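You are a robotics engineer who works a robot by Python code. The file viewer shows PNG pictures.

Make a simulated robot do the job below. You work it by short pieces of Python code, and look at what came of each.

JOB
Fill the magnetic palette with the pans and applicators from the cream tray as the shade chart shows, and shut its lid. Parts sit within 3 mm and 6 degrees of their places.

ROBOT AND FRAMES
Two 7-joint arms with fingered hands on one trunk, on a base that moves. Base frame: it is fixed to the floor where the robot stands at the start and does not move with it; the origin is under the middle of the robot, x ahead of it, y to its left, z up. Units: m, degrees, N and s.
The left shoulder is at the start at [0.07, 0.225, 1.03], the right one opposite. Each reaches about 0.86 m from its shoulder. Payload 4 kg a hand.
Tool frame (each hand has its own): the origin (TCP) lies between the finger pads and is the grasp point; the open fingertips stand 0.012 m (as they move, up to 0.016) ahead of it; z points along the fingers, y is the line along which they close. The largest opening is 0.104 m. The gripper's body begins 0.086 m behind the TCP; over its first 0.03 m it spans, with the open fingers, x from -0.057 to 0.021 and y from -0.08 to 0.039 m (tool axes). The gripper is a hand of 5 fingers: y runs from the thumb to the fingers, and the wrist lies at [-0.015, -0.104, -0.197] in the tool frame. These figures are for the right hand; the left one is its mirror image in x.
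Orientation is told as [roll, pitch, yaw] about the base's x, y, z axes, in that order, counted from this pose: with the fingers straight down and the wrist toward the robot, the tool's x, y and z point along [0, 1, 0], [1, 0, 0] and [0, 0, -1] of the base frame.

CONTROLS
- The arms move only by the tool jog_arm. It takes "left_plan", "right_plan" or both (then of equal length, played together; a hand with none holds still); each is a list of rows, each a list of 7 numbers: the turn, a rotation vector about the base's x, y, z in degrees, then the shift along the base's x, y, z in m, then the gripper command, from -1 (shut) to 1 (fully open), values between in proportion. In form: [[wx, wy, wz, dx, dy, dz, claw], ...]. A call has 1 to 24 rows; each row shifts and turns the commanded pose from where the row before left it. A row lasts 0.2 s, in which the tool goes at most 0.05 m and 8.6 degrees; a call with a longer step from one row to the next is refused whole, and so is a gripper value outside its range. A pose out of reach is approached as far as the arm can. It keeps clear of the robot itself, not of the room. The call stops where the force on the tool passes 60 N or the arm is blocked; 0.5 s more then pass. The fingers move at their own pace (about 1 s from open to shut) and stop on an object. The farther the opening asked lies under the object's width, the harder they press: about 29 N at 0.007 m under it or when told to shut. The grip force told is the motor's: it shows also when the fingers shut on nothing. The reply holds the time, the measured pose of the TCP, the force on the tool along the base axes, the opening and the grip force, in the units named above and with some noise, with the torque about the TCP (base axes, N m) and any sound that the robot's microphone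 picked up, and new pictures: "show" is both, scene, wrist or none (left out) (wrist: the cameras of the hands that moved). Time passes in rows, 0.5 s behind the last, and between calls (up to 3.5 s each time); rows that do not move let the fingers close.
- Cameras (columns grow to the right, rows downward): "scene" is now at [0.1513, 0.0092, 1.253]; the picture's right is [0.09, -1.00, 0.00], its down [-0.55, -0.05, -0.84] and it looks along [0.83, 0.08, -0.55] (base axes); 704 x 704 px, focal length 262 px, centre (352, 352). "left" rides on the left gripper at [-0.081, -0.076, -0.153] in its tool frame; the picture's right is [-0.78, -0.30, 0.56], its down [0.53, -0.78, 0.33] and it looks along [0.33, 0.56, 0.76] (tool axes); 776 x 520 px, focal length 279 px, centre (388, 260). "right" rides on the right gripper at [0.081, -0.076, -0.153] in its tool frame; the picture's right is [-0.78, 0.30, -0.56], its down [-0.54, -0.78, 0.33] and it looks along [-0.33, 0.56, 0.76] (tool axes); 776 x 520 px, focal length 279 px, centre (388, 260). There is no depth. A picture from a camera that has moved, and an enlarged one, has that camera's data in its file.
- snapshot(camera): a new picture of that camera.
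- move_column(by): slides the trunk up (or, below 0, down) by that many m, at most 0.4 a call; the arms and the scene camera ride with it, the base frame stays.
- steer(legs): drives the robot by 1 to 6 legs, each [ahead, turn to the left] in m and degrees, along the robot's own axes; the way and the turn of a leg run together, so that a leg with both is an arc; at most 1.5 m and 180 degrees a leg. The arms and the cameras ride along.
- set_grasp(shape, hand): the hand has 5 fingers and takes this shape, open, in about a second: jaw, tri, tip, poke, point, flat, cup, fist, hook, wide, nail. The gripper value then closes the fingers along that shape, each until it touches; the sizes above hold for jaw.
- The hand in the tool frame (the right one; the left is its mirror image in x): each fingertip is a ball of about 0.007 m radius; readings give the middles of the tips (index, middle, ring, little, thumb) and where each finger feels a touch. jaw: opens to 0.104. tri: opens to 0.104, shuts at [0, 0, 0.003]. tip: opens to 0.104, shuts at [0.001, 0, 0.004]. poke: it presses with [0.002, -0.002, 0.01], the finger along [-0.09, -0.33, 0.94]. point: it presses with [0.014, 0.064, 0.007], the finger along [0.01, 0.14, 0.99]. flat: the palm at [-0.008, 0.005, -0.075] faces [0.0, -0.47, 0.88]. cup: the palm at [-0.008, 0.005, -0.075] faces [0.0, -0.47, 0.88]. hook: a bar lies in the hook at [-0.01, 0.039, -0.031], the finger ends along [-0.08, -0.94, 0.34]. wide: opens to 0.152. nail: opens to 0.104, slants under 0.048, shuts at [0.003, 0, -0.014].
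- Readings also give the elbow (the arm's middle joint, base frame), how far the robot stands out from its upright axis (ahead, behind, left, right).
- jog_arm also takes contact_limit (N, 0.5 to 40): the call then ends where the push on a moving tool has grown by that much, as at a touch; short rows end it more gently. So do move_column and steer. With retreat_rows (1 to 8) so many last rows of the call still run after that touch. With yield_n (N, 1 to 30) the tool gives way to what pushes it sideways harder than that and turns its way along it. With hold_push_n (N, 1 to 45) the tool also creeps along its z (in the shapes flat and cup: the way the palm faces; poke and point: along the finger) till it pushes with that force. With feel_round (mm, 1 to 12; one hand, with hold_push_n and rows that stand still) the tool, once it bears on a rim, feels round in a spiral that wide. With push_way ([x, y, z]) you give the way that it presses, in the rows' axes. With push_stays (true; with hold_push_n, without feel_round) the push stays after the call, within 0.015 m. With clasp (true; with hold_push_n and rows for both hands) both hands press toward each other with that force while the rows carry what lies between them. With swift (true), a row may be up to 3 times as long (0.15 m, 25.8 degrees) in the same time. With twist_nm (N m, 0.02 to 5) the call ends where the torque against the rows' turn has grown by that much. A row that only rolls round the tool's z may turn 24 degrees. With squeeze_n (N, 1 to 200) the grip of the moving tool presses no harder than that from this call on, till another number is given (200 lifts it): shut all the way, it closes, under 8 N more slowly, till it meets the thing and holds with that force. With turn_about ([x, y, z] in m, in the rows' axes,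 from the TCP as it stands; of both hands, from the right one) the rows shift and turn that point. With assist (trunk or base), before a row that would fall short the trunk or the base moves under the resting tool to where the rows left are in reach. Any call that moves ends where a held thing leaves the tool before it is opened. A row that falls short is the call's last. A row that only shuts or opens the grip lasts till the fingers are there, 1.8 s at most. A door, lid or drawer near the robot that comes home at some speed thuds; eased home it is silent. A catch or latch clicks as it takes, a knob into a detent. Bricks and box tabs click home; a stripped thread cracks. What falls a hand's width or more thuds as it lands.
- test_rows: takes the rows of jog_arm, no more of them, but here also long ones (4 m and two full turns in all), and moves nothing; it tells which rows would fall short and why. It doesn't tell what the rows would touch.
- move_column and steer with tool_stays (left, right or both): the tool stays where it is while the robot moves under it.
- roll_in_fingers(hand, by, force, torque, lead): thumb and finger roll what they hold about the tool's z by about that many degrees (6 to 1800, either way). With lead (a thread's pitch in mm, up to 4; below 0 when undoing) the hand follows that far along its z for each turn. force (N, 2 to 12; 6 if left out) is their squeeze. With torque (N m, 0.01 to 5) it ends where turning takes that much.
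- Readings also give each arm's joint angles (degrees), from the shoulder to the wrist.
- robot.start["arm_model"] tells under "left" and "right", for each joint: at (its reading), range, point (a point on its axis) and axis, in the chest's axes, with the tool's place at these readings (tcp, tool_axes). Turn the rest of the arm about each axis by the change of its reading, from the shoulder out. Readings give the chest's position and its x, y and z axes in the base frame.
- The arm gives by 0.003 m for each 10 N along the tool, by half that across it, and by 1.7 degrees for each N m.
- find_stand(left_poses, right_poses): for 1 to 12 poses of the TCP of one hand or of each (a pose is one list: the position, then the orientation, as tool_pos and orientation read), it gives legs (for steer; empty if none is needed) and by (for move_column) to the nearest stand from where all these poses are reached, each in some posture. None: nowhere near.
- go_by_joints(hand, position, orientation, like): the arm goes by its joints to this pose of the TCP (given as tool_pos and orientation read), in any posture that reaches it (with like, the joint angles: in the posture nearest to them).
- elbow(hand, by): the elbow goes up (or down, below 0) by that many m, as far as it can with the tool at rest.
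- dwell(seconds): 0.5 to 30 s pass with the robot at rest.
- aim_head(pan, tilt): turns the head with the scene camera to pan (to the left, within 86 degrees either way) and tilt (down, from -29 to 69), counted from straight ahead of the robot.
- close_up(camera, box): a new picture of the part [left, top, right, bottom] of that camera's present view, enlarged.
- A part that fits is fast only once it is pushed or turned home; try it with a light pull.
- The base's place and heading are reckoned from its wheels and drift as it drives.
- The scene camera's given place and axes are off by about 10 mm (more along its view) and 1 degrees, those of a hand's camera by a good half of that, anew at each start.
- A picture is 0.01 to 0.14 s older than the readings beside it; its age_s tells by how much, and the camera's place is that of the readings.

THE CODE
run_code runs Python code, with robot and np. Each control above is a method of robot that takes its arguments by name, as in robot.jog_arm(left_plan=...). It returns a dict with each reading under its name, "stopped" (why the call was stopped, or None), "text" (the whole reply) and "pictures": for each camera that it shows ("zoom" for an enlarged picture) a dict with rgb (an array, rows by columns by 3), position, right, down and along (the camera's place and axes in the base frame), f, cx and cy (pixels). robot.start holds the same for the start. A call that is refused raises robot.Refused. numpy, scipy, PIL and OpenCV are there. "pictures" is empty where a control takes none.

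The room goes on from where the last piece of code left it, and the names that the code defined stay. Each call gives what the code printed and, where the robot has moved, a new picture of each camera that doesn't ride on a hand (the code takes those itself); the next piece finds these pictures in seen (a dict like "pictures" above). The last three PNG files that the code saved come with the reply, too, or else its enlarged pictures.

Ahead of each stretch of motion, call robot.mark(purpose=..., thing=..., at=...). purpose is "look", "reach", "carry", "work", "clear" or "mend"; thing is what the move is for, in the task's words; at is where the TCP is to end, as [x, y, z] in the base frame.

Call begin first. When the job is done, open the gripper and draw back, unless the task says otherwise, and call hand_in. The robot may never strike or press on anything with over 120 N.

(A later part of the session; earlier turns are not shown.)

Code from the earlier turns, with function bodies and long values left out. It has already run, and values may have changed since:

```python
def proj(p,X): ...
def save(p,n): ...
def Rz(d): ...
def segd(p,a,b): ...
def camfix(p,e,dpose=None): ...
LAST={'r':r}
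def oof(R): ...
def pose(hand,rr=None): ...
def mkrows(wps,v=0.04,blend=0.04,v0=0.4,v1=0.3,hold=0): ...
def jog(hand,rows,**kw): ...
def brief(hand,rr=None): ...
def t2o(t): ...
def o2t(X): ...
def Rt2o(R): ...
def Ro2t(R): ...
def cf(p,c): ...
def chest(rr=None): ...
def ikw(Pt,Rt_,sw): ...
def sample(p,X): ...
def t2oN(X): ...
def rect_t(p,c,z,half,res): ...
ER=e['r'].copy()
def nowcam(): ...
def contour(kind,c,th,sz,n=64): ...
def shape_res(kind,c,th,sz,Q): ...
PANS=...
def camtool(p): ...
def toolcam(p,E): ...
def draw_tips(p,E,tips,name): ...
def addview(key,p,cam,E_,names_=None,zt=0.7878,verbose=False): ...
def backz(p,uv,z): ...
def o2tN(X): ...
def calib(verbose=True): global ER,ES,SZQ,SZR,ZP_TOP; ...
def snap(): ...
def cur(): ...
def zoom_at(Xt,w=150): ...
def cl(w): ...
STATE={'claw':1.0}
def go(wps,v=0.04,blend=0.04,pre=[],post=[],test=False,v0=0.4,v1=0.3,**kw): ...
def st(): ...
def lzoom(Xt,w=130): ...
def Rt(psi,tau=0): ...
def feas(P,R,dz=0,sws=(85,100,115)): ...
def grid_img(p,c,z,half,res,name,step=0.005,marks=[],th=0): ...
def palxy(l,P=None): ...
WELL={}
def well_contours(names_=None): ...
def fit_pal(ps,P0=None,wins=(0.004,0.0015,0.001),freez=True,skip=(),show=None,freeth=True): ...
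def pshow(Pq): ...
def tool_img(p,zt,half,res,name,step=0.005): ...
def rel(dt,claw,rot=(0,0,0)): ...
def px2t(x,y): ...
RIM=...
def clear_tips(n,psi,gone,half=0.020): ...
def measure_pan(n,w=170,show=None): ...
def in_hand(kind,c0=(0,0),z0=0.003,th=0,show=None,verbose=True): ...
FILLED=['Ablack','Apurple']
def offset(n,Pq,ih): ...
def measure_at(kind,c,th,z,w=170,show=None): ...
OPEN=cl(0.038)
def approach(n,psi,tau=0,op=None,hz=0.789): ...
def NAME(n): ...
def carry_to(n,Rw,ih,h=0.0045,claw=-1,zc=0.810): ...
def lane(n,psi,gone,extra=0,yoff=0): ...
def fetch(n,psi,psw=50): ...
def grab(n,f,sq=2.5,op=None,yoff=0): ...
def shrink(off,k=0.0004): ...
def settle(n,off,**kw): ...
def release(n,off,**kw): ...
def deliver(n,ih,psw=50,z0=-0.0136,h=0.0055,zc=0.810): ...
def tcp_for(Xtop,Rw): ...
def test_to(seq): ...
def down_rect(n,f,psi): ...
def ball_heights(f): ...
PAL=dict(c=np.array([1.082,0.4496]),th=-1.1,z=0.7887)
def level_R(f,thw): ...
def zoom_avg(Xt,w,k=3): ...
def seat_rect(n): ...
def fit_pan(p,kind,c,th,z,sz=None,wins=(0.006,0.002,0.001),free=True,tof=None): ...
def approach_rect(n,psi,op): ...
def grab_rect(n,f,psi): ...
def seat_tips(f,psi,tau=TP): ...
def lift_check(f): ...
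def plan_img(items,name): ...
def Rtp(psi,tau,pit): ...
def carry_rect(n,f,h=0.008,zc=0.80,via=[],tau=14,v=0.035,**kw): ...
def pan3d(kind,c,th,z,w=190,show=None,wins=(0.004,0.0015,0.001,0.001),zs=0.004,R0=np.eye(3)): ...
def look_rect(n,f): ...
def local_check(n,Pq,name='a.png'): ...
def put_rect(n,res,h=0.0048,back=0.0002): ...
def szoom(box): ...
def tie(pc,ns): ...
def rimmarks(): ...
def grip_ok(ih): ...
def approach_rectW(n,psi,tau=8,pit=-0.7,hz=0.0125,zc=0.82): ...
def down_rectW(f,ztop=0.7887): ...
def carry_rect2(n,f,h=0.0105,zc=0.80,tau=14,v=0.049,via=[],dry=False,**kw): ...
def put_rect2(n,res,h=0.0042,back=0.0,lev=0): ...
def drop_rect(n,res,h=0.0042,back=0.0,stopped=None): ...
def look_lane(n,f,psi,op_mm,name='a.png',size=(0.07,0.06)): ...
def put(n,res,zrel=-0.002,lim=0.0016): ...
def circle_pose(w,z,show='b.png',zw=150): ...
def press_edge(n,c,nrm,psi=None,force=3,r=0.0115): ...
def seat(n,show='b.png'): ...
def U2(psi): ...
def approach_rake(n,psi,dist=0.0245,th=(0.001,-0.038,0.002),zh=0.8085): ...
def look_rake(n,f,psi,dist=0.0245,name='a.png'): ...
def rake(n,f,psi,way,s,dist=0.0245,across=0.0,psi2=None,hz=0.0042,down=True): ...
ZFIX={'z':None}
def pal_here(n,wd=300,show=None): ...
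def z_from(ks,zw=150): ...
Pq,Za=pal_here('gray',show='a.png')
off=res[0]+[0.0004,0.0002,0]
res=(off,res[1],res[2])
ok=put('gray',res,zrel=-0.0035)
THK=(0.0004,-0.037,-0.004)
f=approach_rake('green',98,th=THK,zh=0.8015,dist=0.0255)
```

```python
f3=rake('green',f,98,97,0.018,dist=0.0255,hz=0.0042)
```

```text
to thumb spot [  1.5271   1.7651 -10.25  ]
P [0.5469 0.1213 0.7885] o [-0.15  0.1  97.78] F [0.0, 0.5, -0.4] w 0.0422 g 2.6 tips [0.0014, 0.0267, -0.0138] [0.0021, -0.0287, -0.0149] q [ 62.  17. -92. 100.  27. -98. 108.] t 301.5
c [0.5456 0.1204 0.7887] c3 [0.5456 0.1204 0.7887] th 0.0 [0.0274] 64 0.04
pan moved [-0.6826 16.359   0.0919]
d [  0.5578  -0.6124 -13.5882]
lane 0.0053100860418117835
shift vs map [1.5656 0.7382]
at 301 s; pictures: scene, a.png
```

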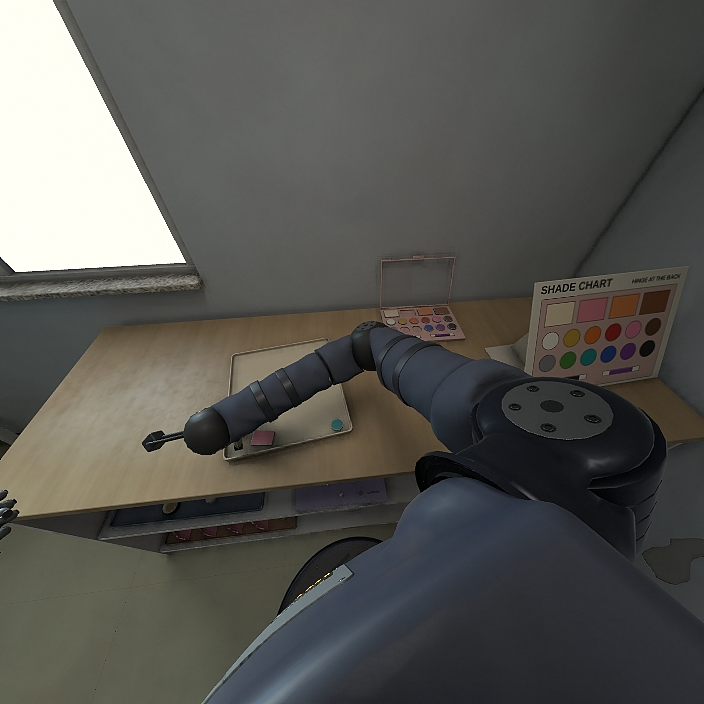

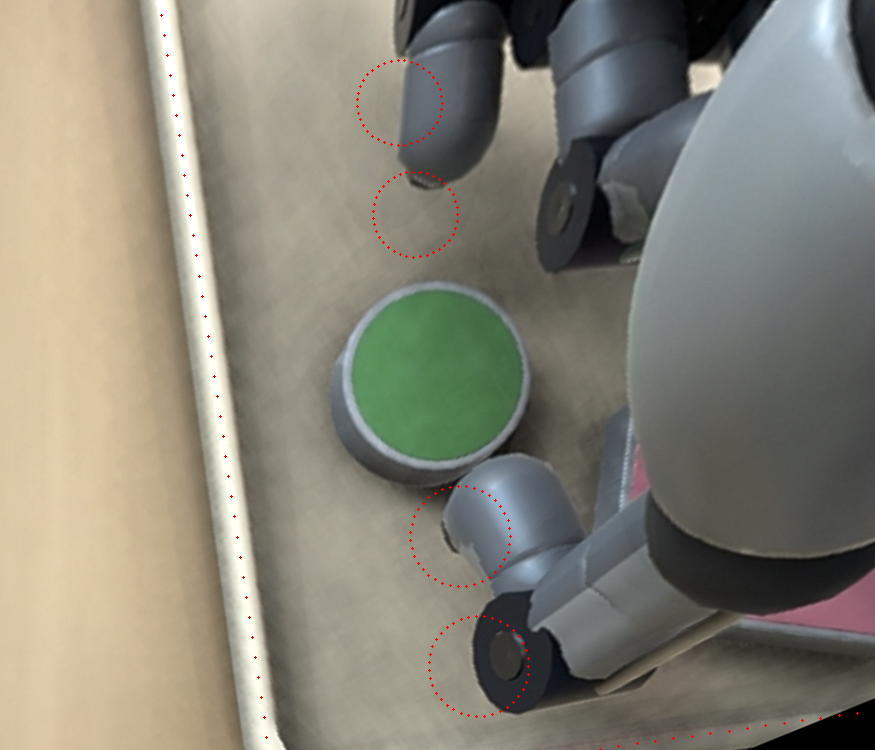

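```python
ih=grab('green',f3,yoff=0.0005)
res=None;ZFIX['z']=z_from(['blue','red'],150)
if grip_ok(ih):
    res=deliver('green',ih,psw=133,h=0.009)
    pal_here('green',show='b.png')
else: print('grip?')
```

```text
P [0.5459 0.1197 0.7752] o [ 0.04  0.08 97.88] F [-0.9, 1.0, 4.4] w 0.0277 g 2.0 tips [0.0022, 0.02, -0.0151] [0.0019, -0.0226, -0.0145] q [ 60.  16. -92.  98.  25. -96. 109.] t 303.6
    right_touch: [[0.0044, 0.0153, -0.0105], -, -, -, [0.0022, -0.0157, -0.0153]]
in hand [  1.6883   0.7514 -14.4059] tilt [ 0.  -0.1] th 0.0 61 0.012
P [1.0247 0.4327 0.7855] o [ -0.32  -0.06 132.91] F [0.8, -0.5, -0.6] w 0.0259 g 2.8 tips [0.0022, 0.0198, -0.0131] [0.0015, -0.0206, -0.0146] q [ 59.  79. -88.  67. 125. -30. -45.] t 307.5
    right_touch: [[0.0016, 0.0149, -0.014], -, -, -, [0.0018, -0.0144, -0.0149]]
in hand [  1.6718   1.4973 -12.9873] tilt [ 2.6 -0.5] th 0.0 51 0.033
c [1.1014 0.4296 0.7897] tilt [ 0.1 -0.4] high side dir [0.95 0.31] 74 0.036
c [1.1027 0.4709 0.7886] tilt [ 0.4 -0.4] high side dir [0.65 0.76] 47 0.038
PAL c [1.0809 0.4495] th -1.10 z 0.7861 grow -0.01 n 46/57 rms 0.14
offset mm [2.23 1.8  4.76] pan tilt [-2.4  1.3]
c [1.1015 0.4297 0.7896] tilt [ 0.2 -0.5] high side dir [0.92 0.4 ] 74 0.034
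c [1.1028 0.471  0.7884] tilt [ 0.5 -0.4] high side dir [0.62 0.79] 47 0.039
PAL c [1.0809 0.4495] th -1.10 z 0.7860 grow -0.05 n 49/61 rms 0.13
at 307 s; pictures: scene, a.png, b.png
```

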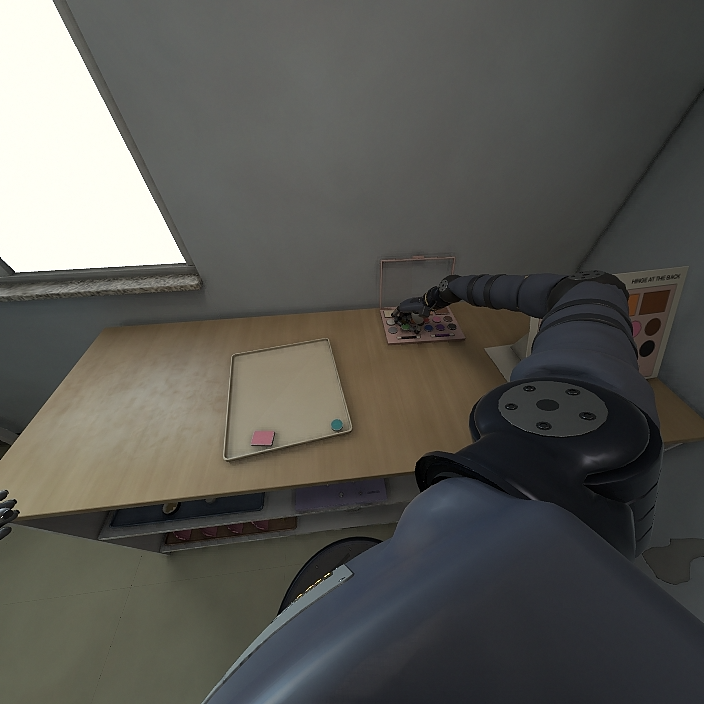

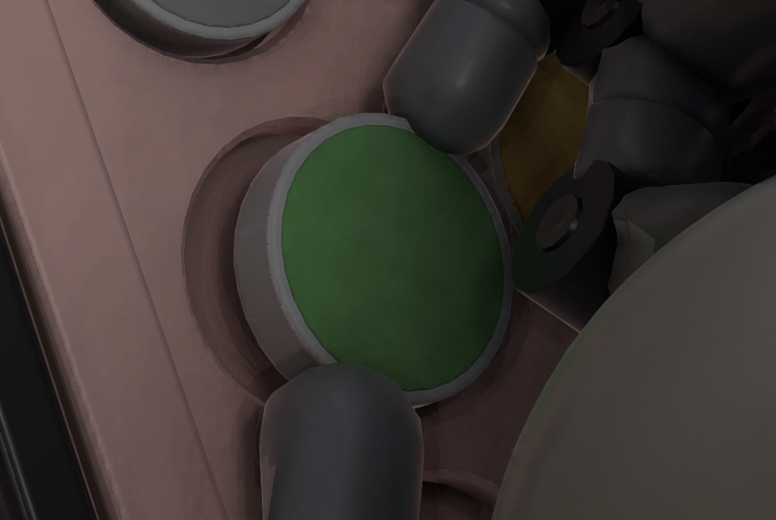

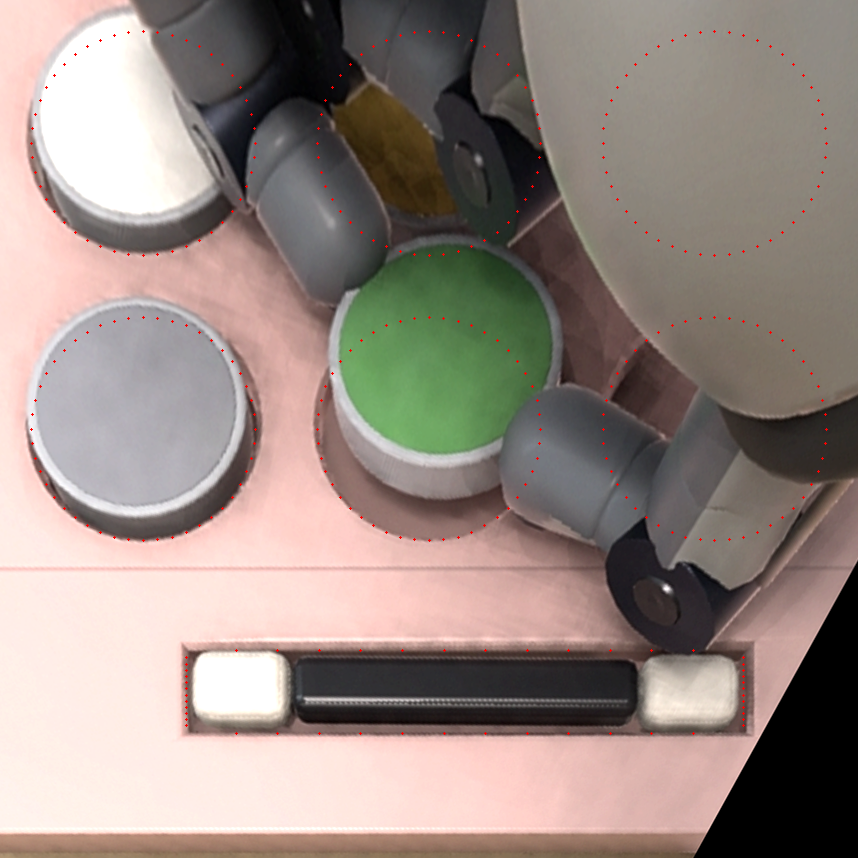

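```python
def z_from(ks,zw=150):
    def fn():
        zs=[]
        for k in ks:
            c2,n2=circle_pose(palxy(WELL[k][1]),0.7925,show=None,zw=zw)
            if n2[2]>np.cos(np.radians(1.0)) and abs(c2[2]-0.7925)<0.005: zs.append(c2[2]-0.0036)
        return float(np.mean(zs)) if zs else None
    return fn
def put(n,res,zrel=-0.002,lim=0.0016,nmin=35):
    off,ih,Pq=res
    if ih['n']<30 or ih['rms']>0.1 or Pq['n']<nmin or np.linalg.norm(off[:2])>0.005 or not 0.0005<off[2]<0.0105: print('check');return False
    h=off[2]-(cur()[0][2]-(Pq['z']+zrel))
    if np.linalg.norm(off[:2])>lim:
        off,Pq,ih=settle(n,off,h=h+0.0003,z0=ih['c'][2]);h=off[2]-(cur()[0][2]-(Pq['z']+zrel));LAST['res']=(off,ih,Pq)
        if np.linalg.norm(off[:2])>lim or Pq['n']<nmin: print('still off');return False
    return release(n,off,h=h)
ZFIX['z']=z_from(['blue'],150)
ok=put('green',res,zrel=-0.002);print(ok,FILLED)
```

```text
P [1.0227 0.4311 0.7884] o [ -0.32  -0.04 132.84] F [0.5, -0.7, 0.2] w 0.0259 g 2.5 tips [0.0022, 0.0198, -0.0131] [0.0015, -0.0206, -0.0146] q [ 59.  79. -88.  68. 124. -29. -44.] t 308.1
    right_touch: [[0.0025, 0.015, -0.0147], -, -, -, [0.0021, -0.0152, -0.0149]]
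in hand [  1.62     1.5427 -12.8968] tilt [ 2.5 -0.5] th 0.0 55 0.022
c [1.1005 0.4294 0.7933] tilt [ 0.2 -0.3] high side dir [0.83 0.56] 78 0.036
PAL c [1.0798 0.4493] th -1.10 z 0.7897 grow -0.21 n 44/53 rms 0.13
offset mm [1.28 0.5  3.85] pan tilt [-2.3  1.2]
P [1.0214 0.429  0.7865] o [ -0.35  -0.05 132.84] F [0.7, 0.4, -0.7] w 0.0367 g 0.0 tips [0.0016, 0.025, -0.0139] [0.0027, -0.0256, -0.0144] q [ 59.  79. -88.  68. 124. -29. -44.] t 309.9
c [1.1008 0.4282 0.7918] tilt [ 0.2 -0.3] high side dir [0.85 0.52] 72 0.034
PAL c [1.0808 0.4481] th -1.10 z 0.7882 grow 0.01 n 16/16 rms 0.15
c [1.0205 0.43   0.7917] tilt [ 0.  -0.2] high side dir [0.98 0.22] 90 0.021
SEAT green [0.11 0.73 2.75] tilt 0.2
True ['Ablack', 'Apurple', 'orange', 'black', 'white', 'brown', 'blue', 'Rorange', 'Rbrown', 'purple', 'Rcream', 'pink', 'yellow', 'red', 'gray', 'green']
at 310 s; pictures: scene, a.png, b.png
```

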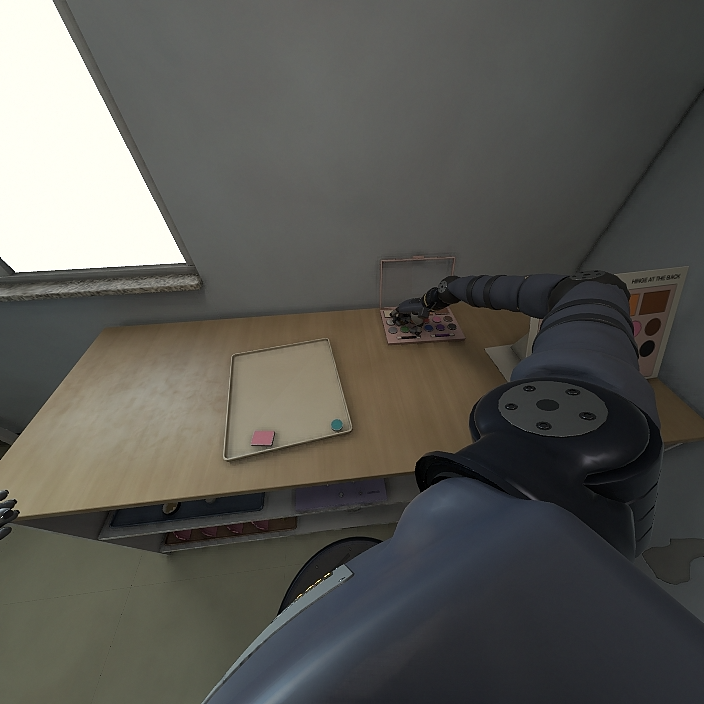

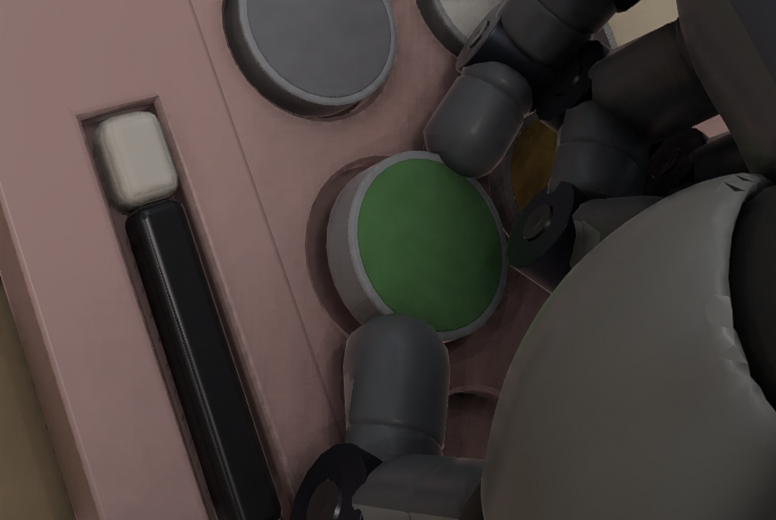

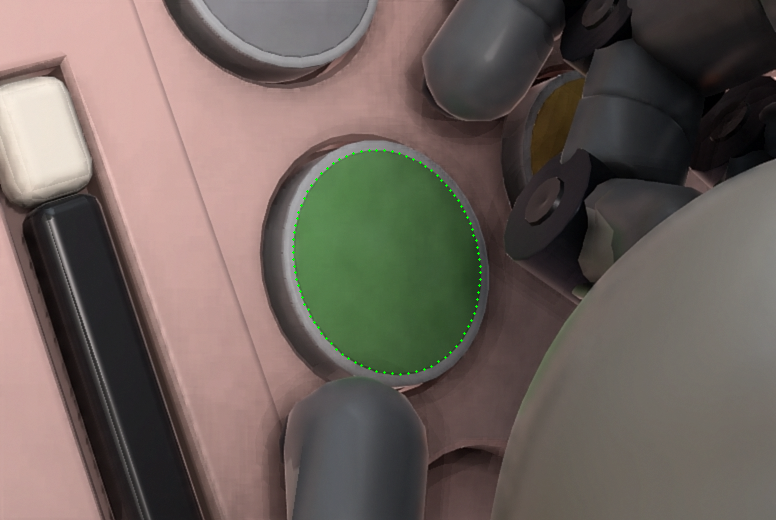

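```python
d=PANS['teal'];print([segd(d['c'][None,:2],a_,b_) for a_,b_ in RIM])
for ps in (150,158,165): print(ps,feas(np.r_[d['c'][:2],0.79]+U2(ps)*0.013,Rt(ps)))
f=approach_rake('teal',158,th=THK,zh=0.803,dist=0.023)
if f is not None:
    look_rake('teal',f,158,dist=0.023)
```

```text
[array([0.2622]), array([0.3045]), array([0.0336]), array([0.0237])]
150 (np.float64(0.295), [([44, 71, -84, 133, 22, -48, 55], 11), ([11, 65, -46, 133, 28, -53, 38], 11), ([-4, 54, -26, 133, 30, -60, 23], 11)])
158 (np.float64(0.303), [([42, 72, -80, 131, 30, -42, 42], 13), ([10, 65, -43, 131, 36, -50, 25], 13), ([-5, 54, -23, 131, 38, -58, 12], 13)])
165 (np.float64(0.311), [([41, 72, -78, 129, 38, -39, 29], 15), ([9, 65, -41, 129, 44, -48, 14], 15), ([-4, 54, -22, 129, 46, -58, 1], 15)])
P [0.7623 0.1193 0.8052] o [  0.53   0.17 158.2 ] F [0.0, -0.1, -1.0] w 0.0615 g 0.0 tips [0.0006, 0.038, -0.0039] [-0.0002, -0.0394, -0.0041] q [ 59.  73. -96. 132.  32. -41.  45.] t 313.1
c [0.7741 0.1138 0.7887] c3 [0.7741 0.1139 0.7885] th -0.0 [0.0273] 64 0.03
thumb - pan [24.8642 -9.0024 20.993 ] along/across [-26.4  -1.   21. ]
shift vs map [-0.0622  1.3356]
at 313 s; pictures: scene, a.png
```

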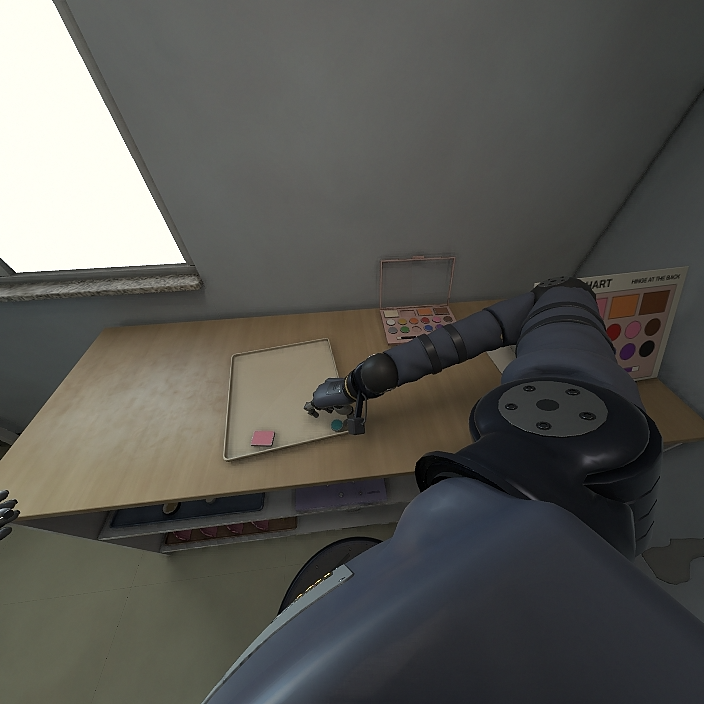

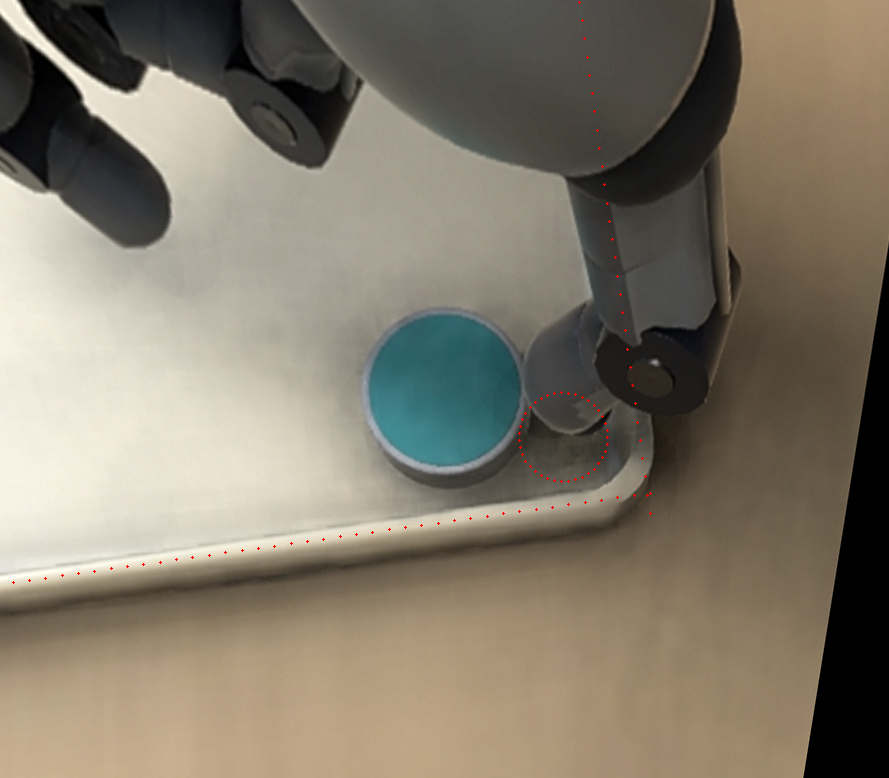

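```python
f3=rake('teal',f,158,160,0.035,dist=0.0232,hz=0.0047)
```

```text
to thumb spot [ -1.4966   0.1073 -16.2922]
P [0.7422 0.1266 0.7874] o [  0.47   0.06 158.26] F [-0.8, 0.6, 0.8] w 0.0416 g 3.2 tips [0.0015, 0.0267, -0.0145] [0.0015, -0.0276, -0.0155] q [ 60.  68. -97. 128.  30. -40.  47.] t 316.6
c [0.741  0.1243 0.7887] c3 [0.741  0.1243 0.7888] th 0.0 [0.0274] 64 0.02
pan moved [-33.0738  10.3928   0.331 ]
d [ -0.489   -0.8086 -12.3912]
lane 0.004567735227090541
shift vs map [-0.0941  1.454 ]
at 317 s; pictures: scene, a.png
```

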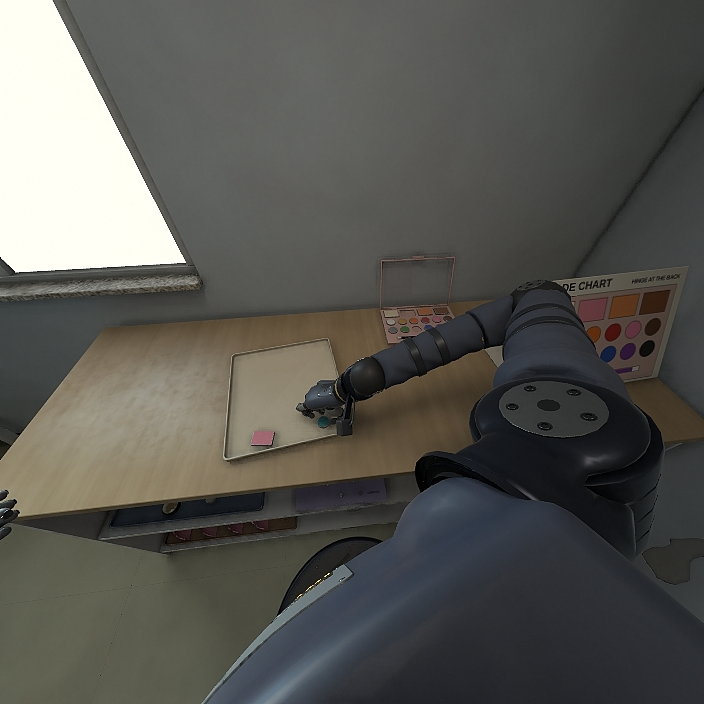

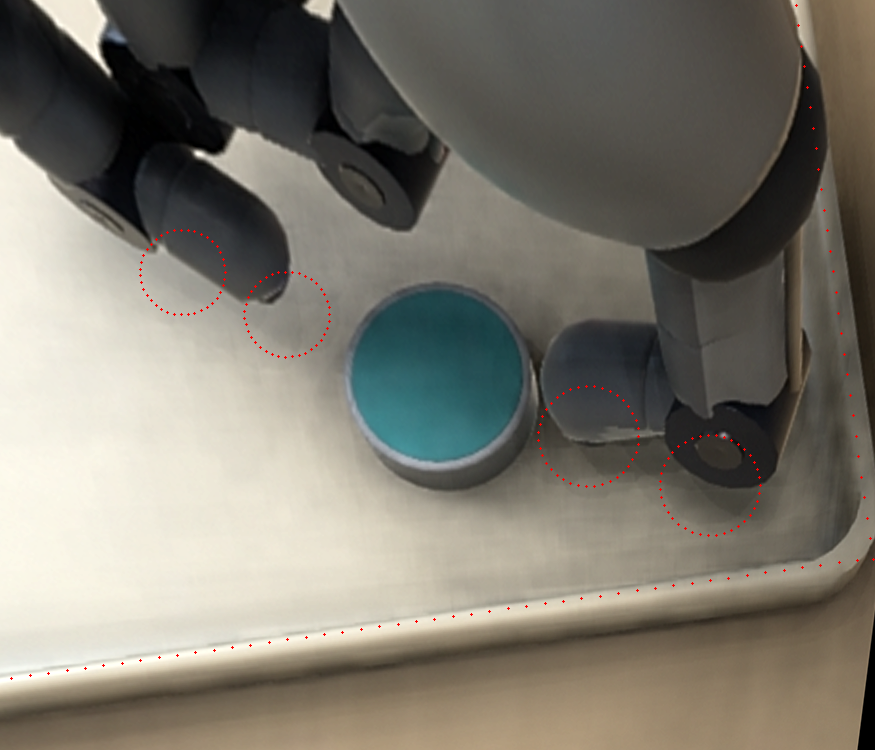

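```python
def grab(n,f,sq=2.5,op=None,yoff=0,turn=0):
    op=OPEN if op is None else op
    P,R=cur();d=f['c3']-(P+Rz(turn)@R@[0.0018,yoff,-0.0143])
    rows=[rel([d[0],d[1],d[2]*0.35],op,(0,0,turn)),rel([0,0,d[2]*0.35],op)]+[rel([0,0,0],op)]*3+[rel([0,0,0],-1)]*3
    r=jog('right',rows,hold_push_n=3.5,squeeze_n=sq);STATE['claw']=-1;st()
    return in_hand('round',c0=(0.002,0),z0=-0.014,show='a.png')
ih=grab('teal',f3,yoff=0.0005,turn=5)
res=None;ZFIX['z']=z_from(['green','purple'],170)
if grip_ok(ih):
    res=deliver('teal',ih,psw=135,h=0.0095)
    pal_here('teal',show='b.png')
else: print('grip?')
```

```text
P [0.7422 0.1276 0.7747] o [  0.59   0.1  163.25] F [-1.2, 0.6, 2.7] w 0.0288 g 2.3 tips [0.0021, 0.0196, -0.014] [0.002, -0.0233, -0.0145] q [ 60.  68. -99. 125.  34. -36.  40.] t 318.7
    right_touch: [[0.0054, 0.0142, -0.0091], -, -, -, [0.0019, -0.0195, -0.0116]]
in hand [  2.8013   0.3551 -14.0026] tilt [ 0.1 -0.8] th 0.0 64 0.019
P [1.0643 0.4309 0.7917] o [ -0.48  -0.11 135.07] F [0.3, -0.1, -0.1] w 0.0263 g 2.1 tips [0.0015, 0.0187, -0.0135] [0.0021, -0.0224, -0.0153] q [ 63.  80. -95.  62. 140. -33. -61.] t 322.0
    right_touch: [[0.0027, 0.0139, -0.0139], -, -, -, [0.0028, -0.016, -0.0143]]
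in hand [  2.8879   0.5216 -13.5583] tilt [ 1.6 -1.1] th 0.0 57 0.021
c [1.0192 0.4312 0.7924] tilt [ 0.3 -0.1] high side dir [0.22 0.97] 76 0.029
c [1.1397 0.4279 0.7934] tilt [ 0.  -0.3] high side dir [0.99 0.14] 77 0.023
PAL c [1.0795 0.4492] th -1.10 z 0.7893 grow -0.05 n 43/50 rms 0.17
offset mm [ 2.95 -0.51  8.28] pan tilt [-2.2 -0.1]
c [1.0192 0.4313 0.7923] tilt [ 0.4 -0.1] high side dir [0.14 0.99] 76 0.027
c [1.1398 0.428  0.7933] tilt [ 0.1 -0.3] high side dir [0.98 0.22] 77 0.022
PAL c [1.0795 0.4493] th -1.10 z 0.7892 grow -0.04 n 45/52 rms 0.18
at 322 s; pictures: scene, a.png, b.png
```

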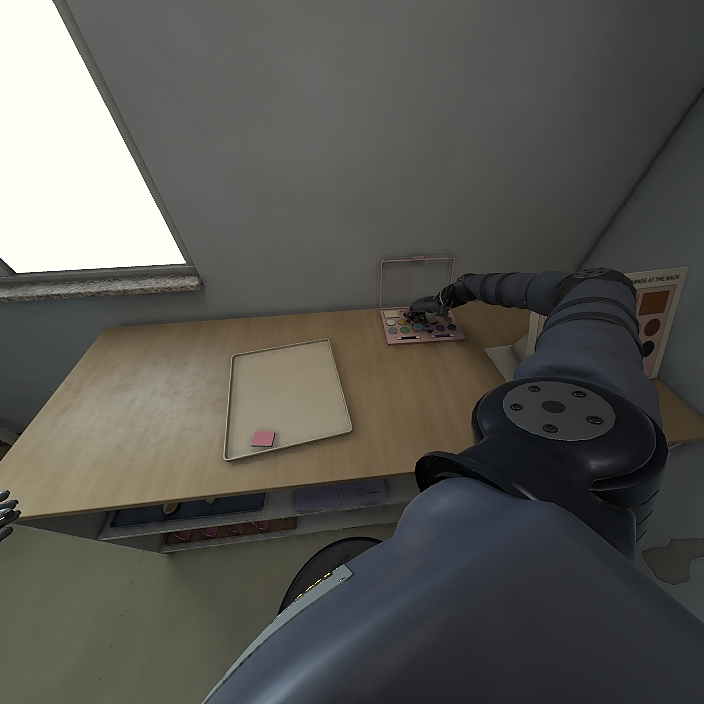

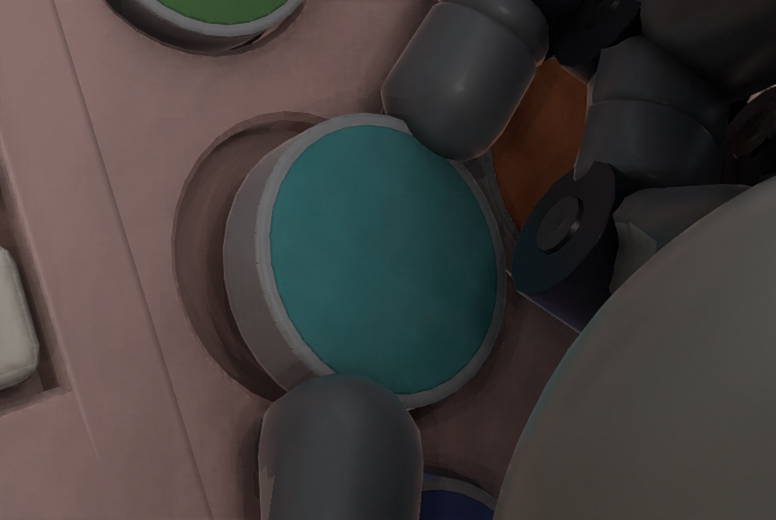

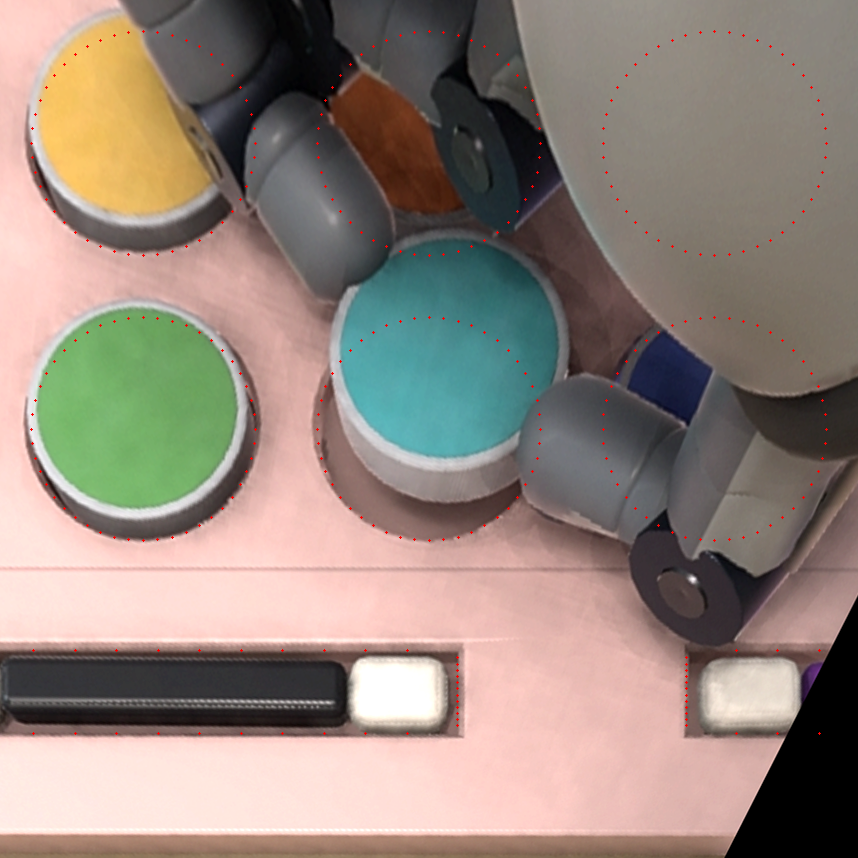

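```python
def seat(n,show='b.png'):
    w=palxy(WELL[n][1]);c,nr=circle_pose(w,0.7925,show=show);tl=np.degrees(np.arccos(nr[2]))
    ref=[circle_pose(palxy(WELL[k][1]),0.7925,show=None,zw=170)[0]-np.r_[palxy(WELL[k][1]),0] for k in ('green','purple')]
    d=(c-np.r_[w,0]-np.mean(ref,0))*1000;print('SEAT vs neighbours',n,d.round(2),'tilt %.1f'%tl)
    ok=np.linalg.norm(d[:2])<1.6 and abs(d[2])<1.2 and tl<1.5
    if ok: FILLED.append(n);PANS[n]['gone']=True
    return ok
ok=put('teal',res,zrel=-0.0025);print(ok,FILLED)
```

```text
P [1.0622 0.4307 0.7856] o [ -0.58  -0.15 135.13] F [0.0, 0.1, -1.0] w 0.0263 g 2.2 tips [0.0015, 0.0187, -0.0135] [0.0021, -0.0224, -0.0153] q [ 62.  80. -95.  61. 140. -33. -62.] t 322.9
    right_touch: [[0.002, 0.0148, -0.0136], -, -, -, [0.0025, -0.0152, -0.0151]]
in hand [  2.8802   0.5367 -13.5422] tilt [ 1.7 -1.2] th 0.0 58 0.028
c [1.0205 0.4307 0.7911] tilt [0.3 0.1] high side dir [-0.17  0.99] 81 0.033
c [1.1412 0.4278 0.7917] tilt [ 0.3 -0.4] high side dir [0.81 0.59] 74 0.027
PAL c [1.0811 0.4546] th -1.10 z 0.7878 grow 0.00 n 8/8 rms 0.14
offset mm [-0.74 -6.02  3.65] pan tilt [-2.4 -0.2]
still off
False ['Ablack', 'Apurple', 'orange', 'black', 'white', 'brown', 'blue', 'Rorange', 'Rbrown', 'purple', 'Rcream', 'pink', 'yellow', 'red', 'gray', 'green']
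at 323 s; pictures: scene, a.png
```

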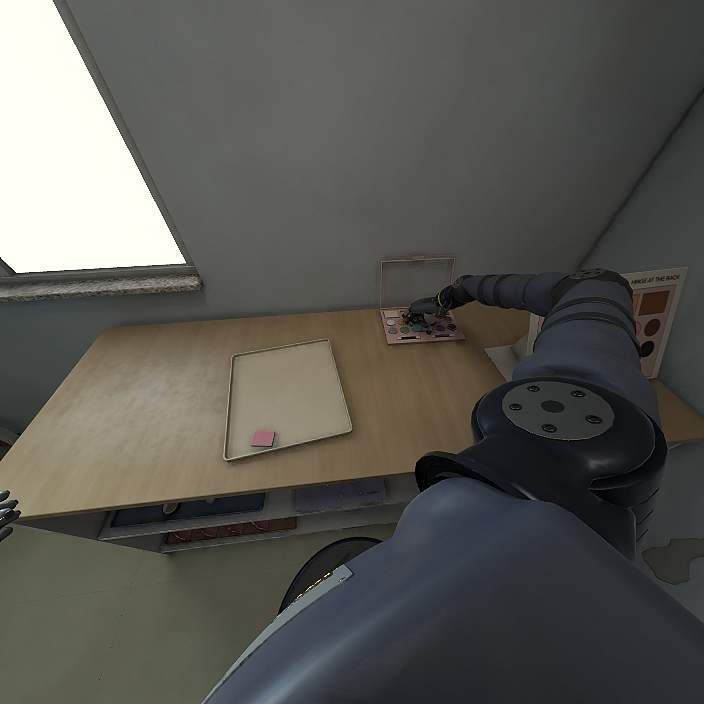

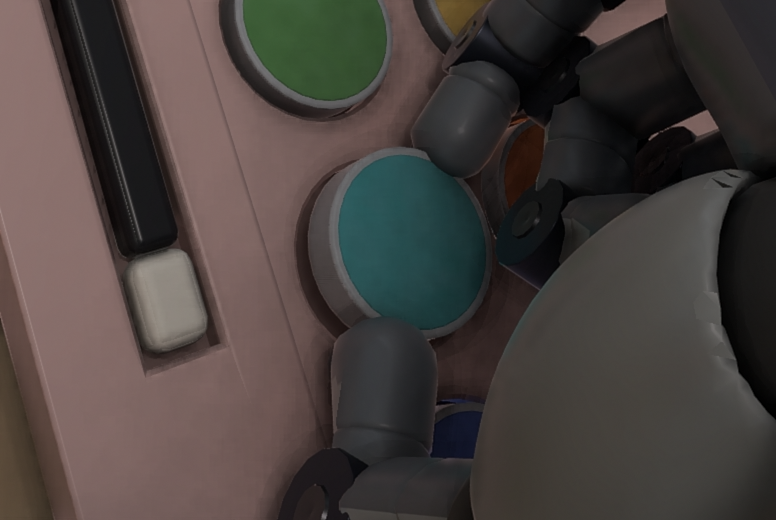

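```python
Pq=dict(c=np.array([1.0809,0.4489]),th=-1.1,z=0.7878,n=99);ih=LAST['res'][1]
off=offset('teal',Pq,ih)
if np.linalg.norm(off[:2])<0.0013:
    ok=release('teal',off,h=off[2]-0.0003);print(ok,FILLED)
```

```text
offset mm [-0.49 -0.33  3.64] pan tilt [-2.4 -0.2]
P [1.062  0.4309 0.7858] o [ -0.57  -0.18 135.11] F [0.2, 0.0, 0.6] w 0.0352 g 0.0 tips [0.002, 0.0249, -0.0145] [0.0025, -0.0259, -0.0151] q [ 62.  80. -95.  61. 140. -33. -62.] t 324.7
c [1.0608 0.4305 0.7919] tilt [ 0.5 -0.3] high side dir [0.49 0.87] 85 0.041
c [1.0203 0.431  0.7916] tilt [ 0.4 -0.1] high side dir [0.13 0.99] 81 0.034
c [1.141  0.4281 0.7921] tilt [ 0.3 -0.4] high side dir [0.81 0.59] 75 0.038
SEAT vs neighbours teal [0.15 0.52 0.03] tilt 0.5
True ['Ablack', 'Apurple', 'orange', 'black', 'white', 'brown', 'blue', 'Rorange', 'Rbrown', 'purple', 'Rcream', 'pink', 'yellow', 'red', 'gray', 'green', 'teal']
at 325 s; pictures: scene, b.png
```

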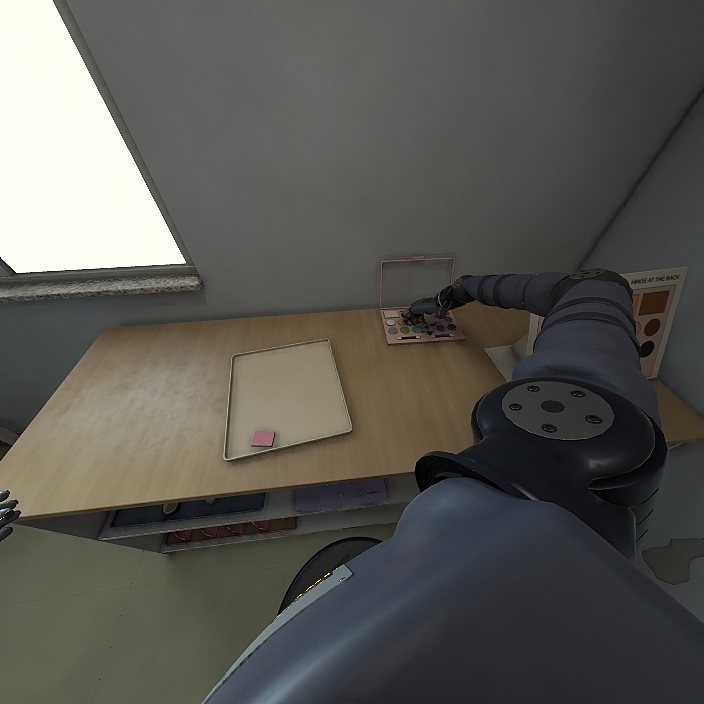

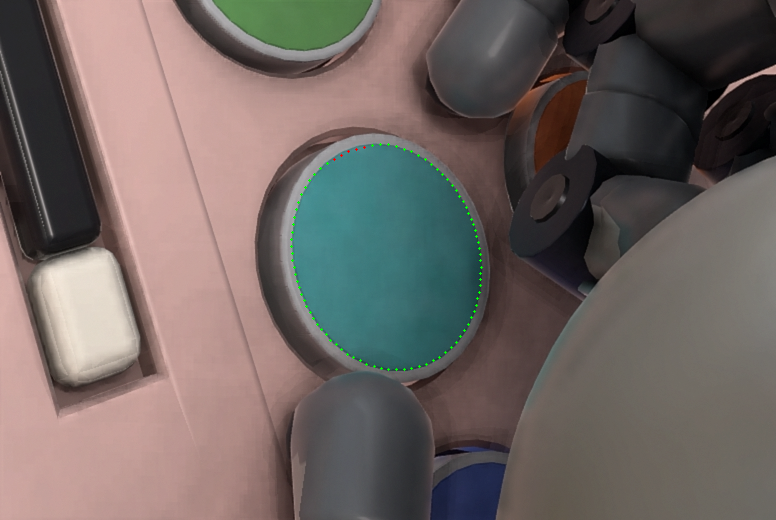

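```python
f=approach_rectW('Rpink',172.8)
save(zoom_at([*PANS['Rpink']['c'][:2],0.7887],400),'a.png')
```

```text
P [0.5991 0.096  0.7859] o [  8.21  -0.31 172.64] F [-0.5, 0.7, 0.6] w 0.0496 g 0.1 tips [0.0, 0.0317, -0.0125] [0.0013, -0.0317, -0.0147] q [  68.   43. -100.  110.   54.  -36.   31.] t 328.5
pan [0.5993 0.0971 0.7887] th -7.0 tilt [-0.1  0. ] in tool [-0.7 -0.1 -2.9] 51 0.016 flat size [0.0472 0.0332]
at 329 s; pictures: scene, b.png, a.png
```

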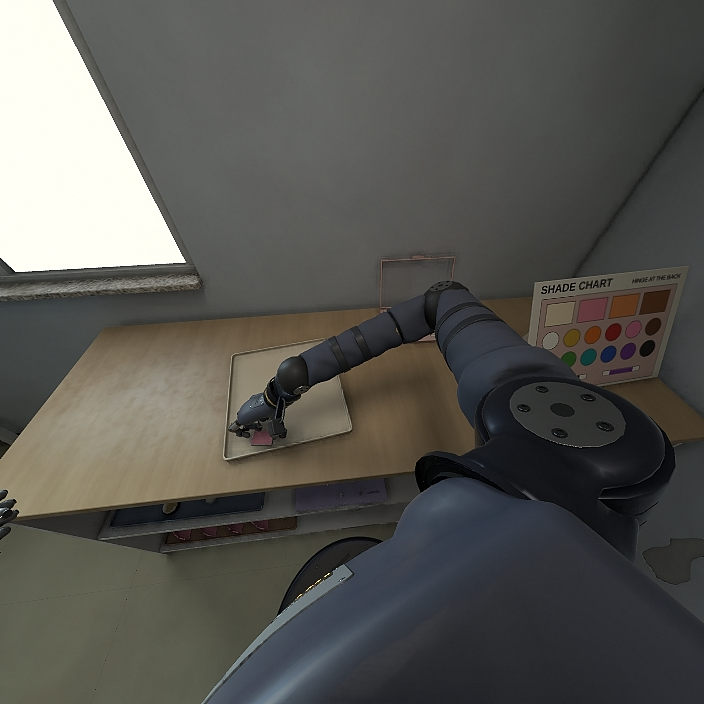

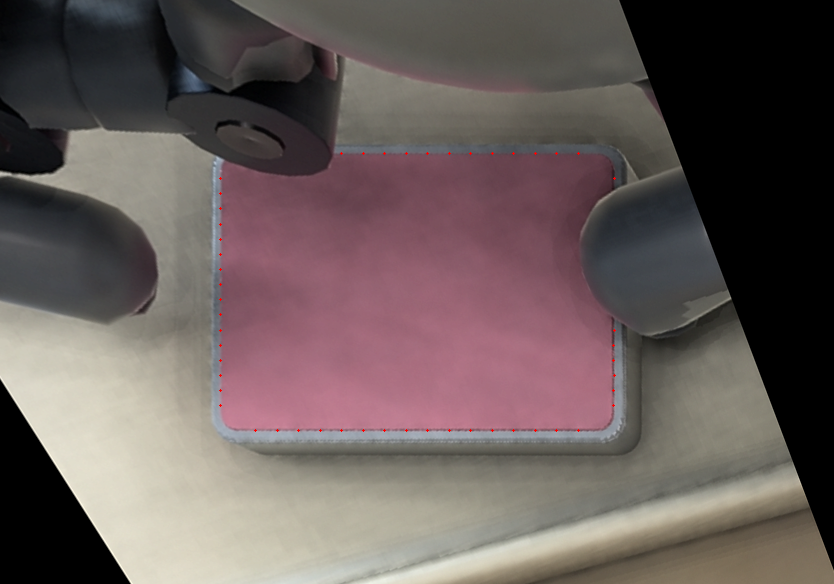

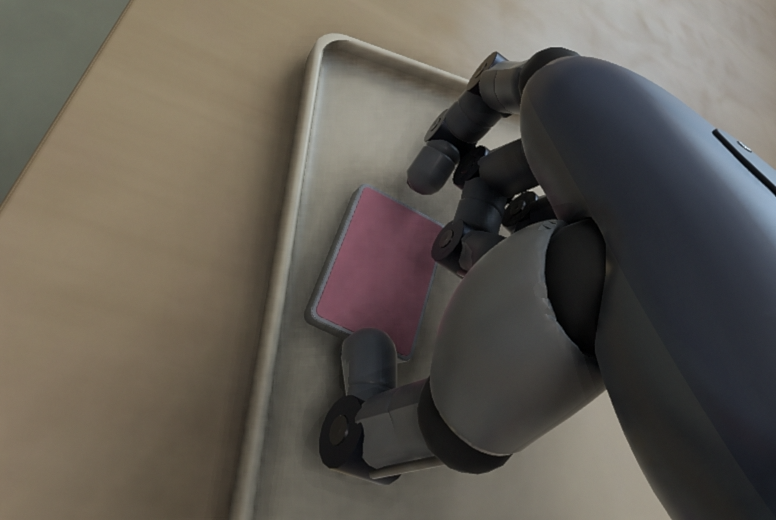

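```python
GPW=np.array([0.0012,0.0013,-0.0138])
f1=down_rectW(f);print(ball_heights(f1))
```

```text
d [  1.3754   0.1634 -11.0562]
P [0.5971 0.0956 0.7775] o [  8.22  -0.41 172.57] F [0.2, -0.7, 5.1] w 0.0493 g 0.2 tips [0.0013, 0.0308, -0.0131] [0.0013, -0.0317, -0.0147] q [  67.   43. -100.  109.   54.  -35.   31.] t 330.3
    right_touch: [[0.0008, 0.0244, -0.0125], -, -, -, [-0.0026, -0.0274, -0.0062]]
pan [0.5959 0.0971 0.7897] th -7.4 tilt [-0.  0.] in tool [  0.4   1.5 -12.2] 55 0.027 flat size [0.0475 0.0335]
[1.2 2.4]
at 330 s; pictures: scene, b.png
```

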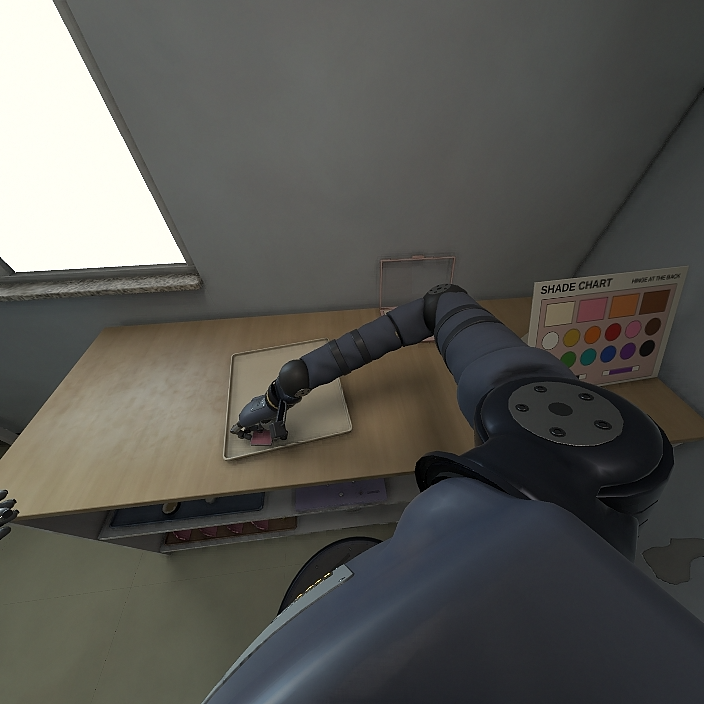

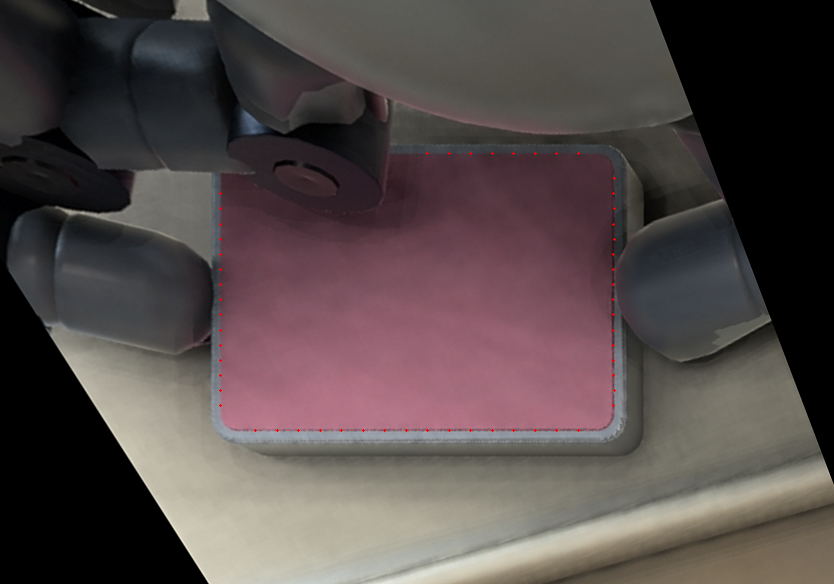

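```python
r=jog('right',[rel([0,0,0],-1)]*3,hold_push_n=5,push_way=[0,0,-1],squeeze_n=3);STATE['claw']=-1;st()
f2=pan3d('rect',f1['c'],f1['th'],f1['c'][2],show='a.png');print(ball_heights(f2))
f3=None
if r['right_width']>0.044 and f2['ct'][2]<-0.0122:
    robot.mark(purpose='carry',thing=NAME('Rpink'),at=t2o(np.r_[palxy(WELL['Rpink'][1]),0.78]).tolist())
    r=jog('right',[rel([0,0,0.004],-1),rel([0,0,0.004],-1)]);st()
    f3=pan3d('rect',f2['c']+[0,0,0.006],f2['th'],f2['c'][2]+0.007,show='b.png');print(ball_heights(f3))
    carry_rect2('Rpink',f3,dry=True)
```

```text
P [0.5992 0.096  0.7759] o [  8.14  -0.38 172.53] F [0.7, -0.1, 4.0] w 0.0459 g 2.8 tips [0.0006, 0.0305, -0.014] [0.0008, -0.0299, -0.0151] q [  67.   43. -100.  109.   53.  -35.   31.] t 331.3
    right_touch: [[0.0011, 0.0265, -0.0138], -, -, -, [-0.0006, -0.0246, -0.0095]]
pan [0.5973 0.0976 0.789 ] th -7.5 tilt [-0.  -0.2] in tool [  0.5   2.1 -13.2] 54 0.044 flat size [0.047  0.0331]
[1.1 1.6]
P [0.5976 0.0963 0.7831] o [  8.25  -0.51 172.59] F [-0.4, 0.0, -0.1] w 0.0456 g 3.2 tips [0.0006, 0.0305, -0.014] [0.0008, -0.0299, -0.0151] q [ 68.  43. -99. 110.  54. -36.  31.] t 332.1
    right_touch: [[0.0016, 0.0263, -0.0137], -, -, -, [0.0006, -0.0243, -0.0142]]
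pan [0.5958 0.098  0.796 ] th -7.4 tilt [-0.2  0.4] in tool [  0.4   2.2 -12.9] 53 0.058 flat size [0.0472 0.0333]
[1.2 2.1]
hand [14.     -0.1713 -1.1716]
23 rows; max turn 8.464822704825101
every row is in reach
right fingertips at the last pose, as now bent (base frame): [[1.477, 0.057, 0.81], [1.438, 0.05, 0.844], [1.43, 0.034, 0.848], [1.426, 0.022, 0.851], [1.419, 0.076, 0.811]]
[[0.598 0.096 0.783]
 [0.601 0.099 0.789]
 [0.608 0.106 0.798]
 [0.63  0.126 0.8  ]
 [0.653 0.148 0.8  ]
 [0.676 0.169 0.8  ]
 [0.699 0.19  0.8  ]
 [0.722 0.212 0.8  ]
 [0.746 0.233 0.8  ]
 [0.769 0.255 0.8  ]
 [0.792 0.276 0.8  ]
 [0.815 0.298 0.8  ]
 [0.838 0.319 0.801]
 [0.861 0.341 0.801]
 [0.885 0.362 0.801]
 [0.908 0.383 0.801]
 [0.931 0.405 0.801]
 [0.954 0.426 0.801]
 [0.977 0.448 0.801]
 [1.    0.469 0.801]
 [1.024 0.491 0.801]
 [1.041 0.507 0.801]
 [1.051 0.516 0.799]
 [1.051 0.516 0.794]]
at 332 s; pictures: scene, a.png, b.png
```

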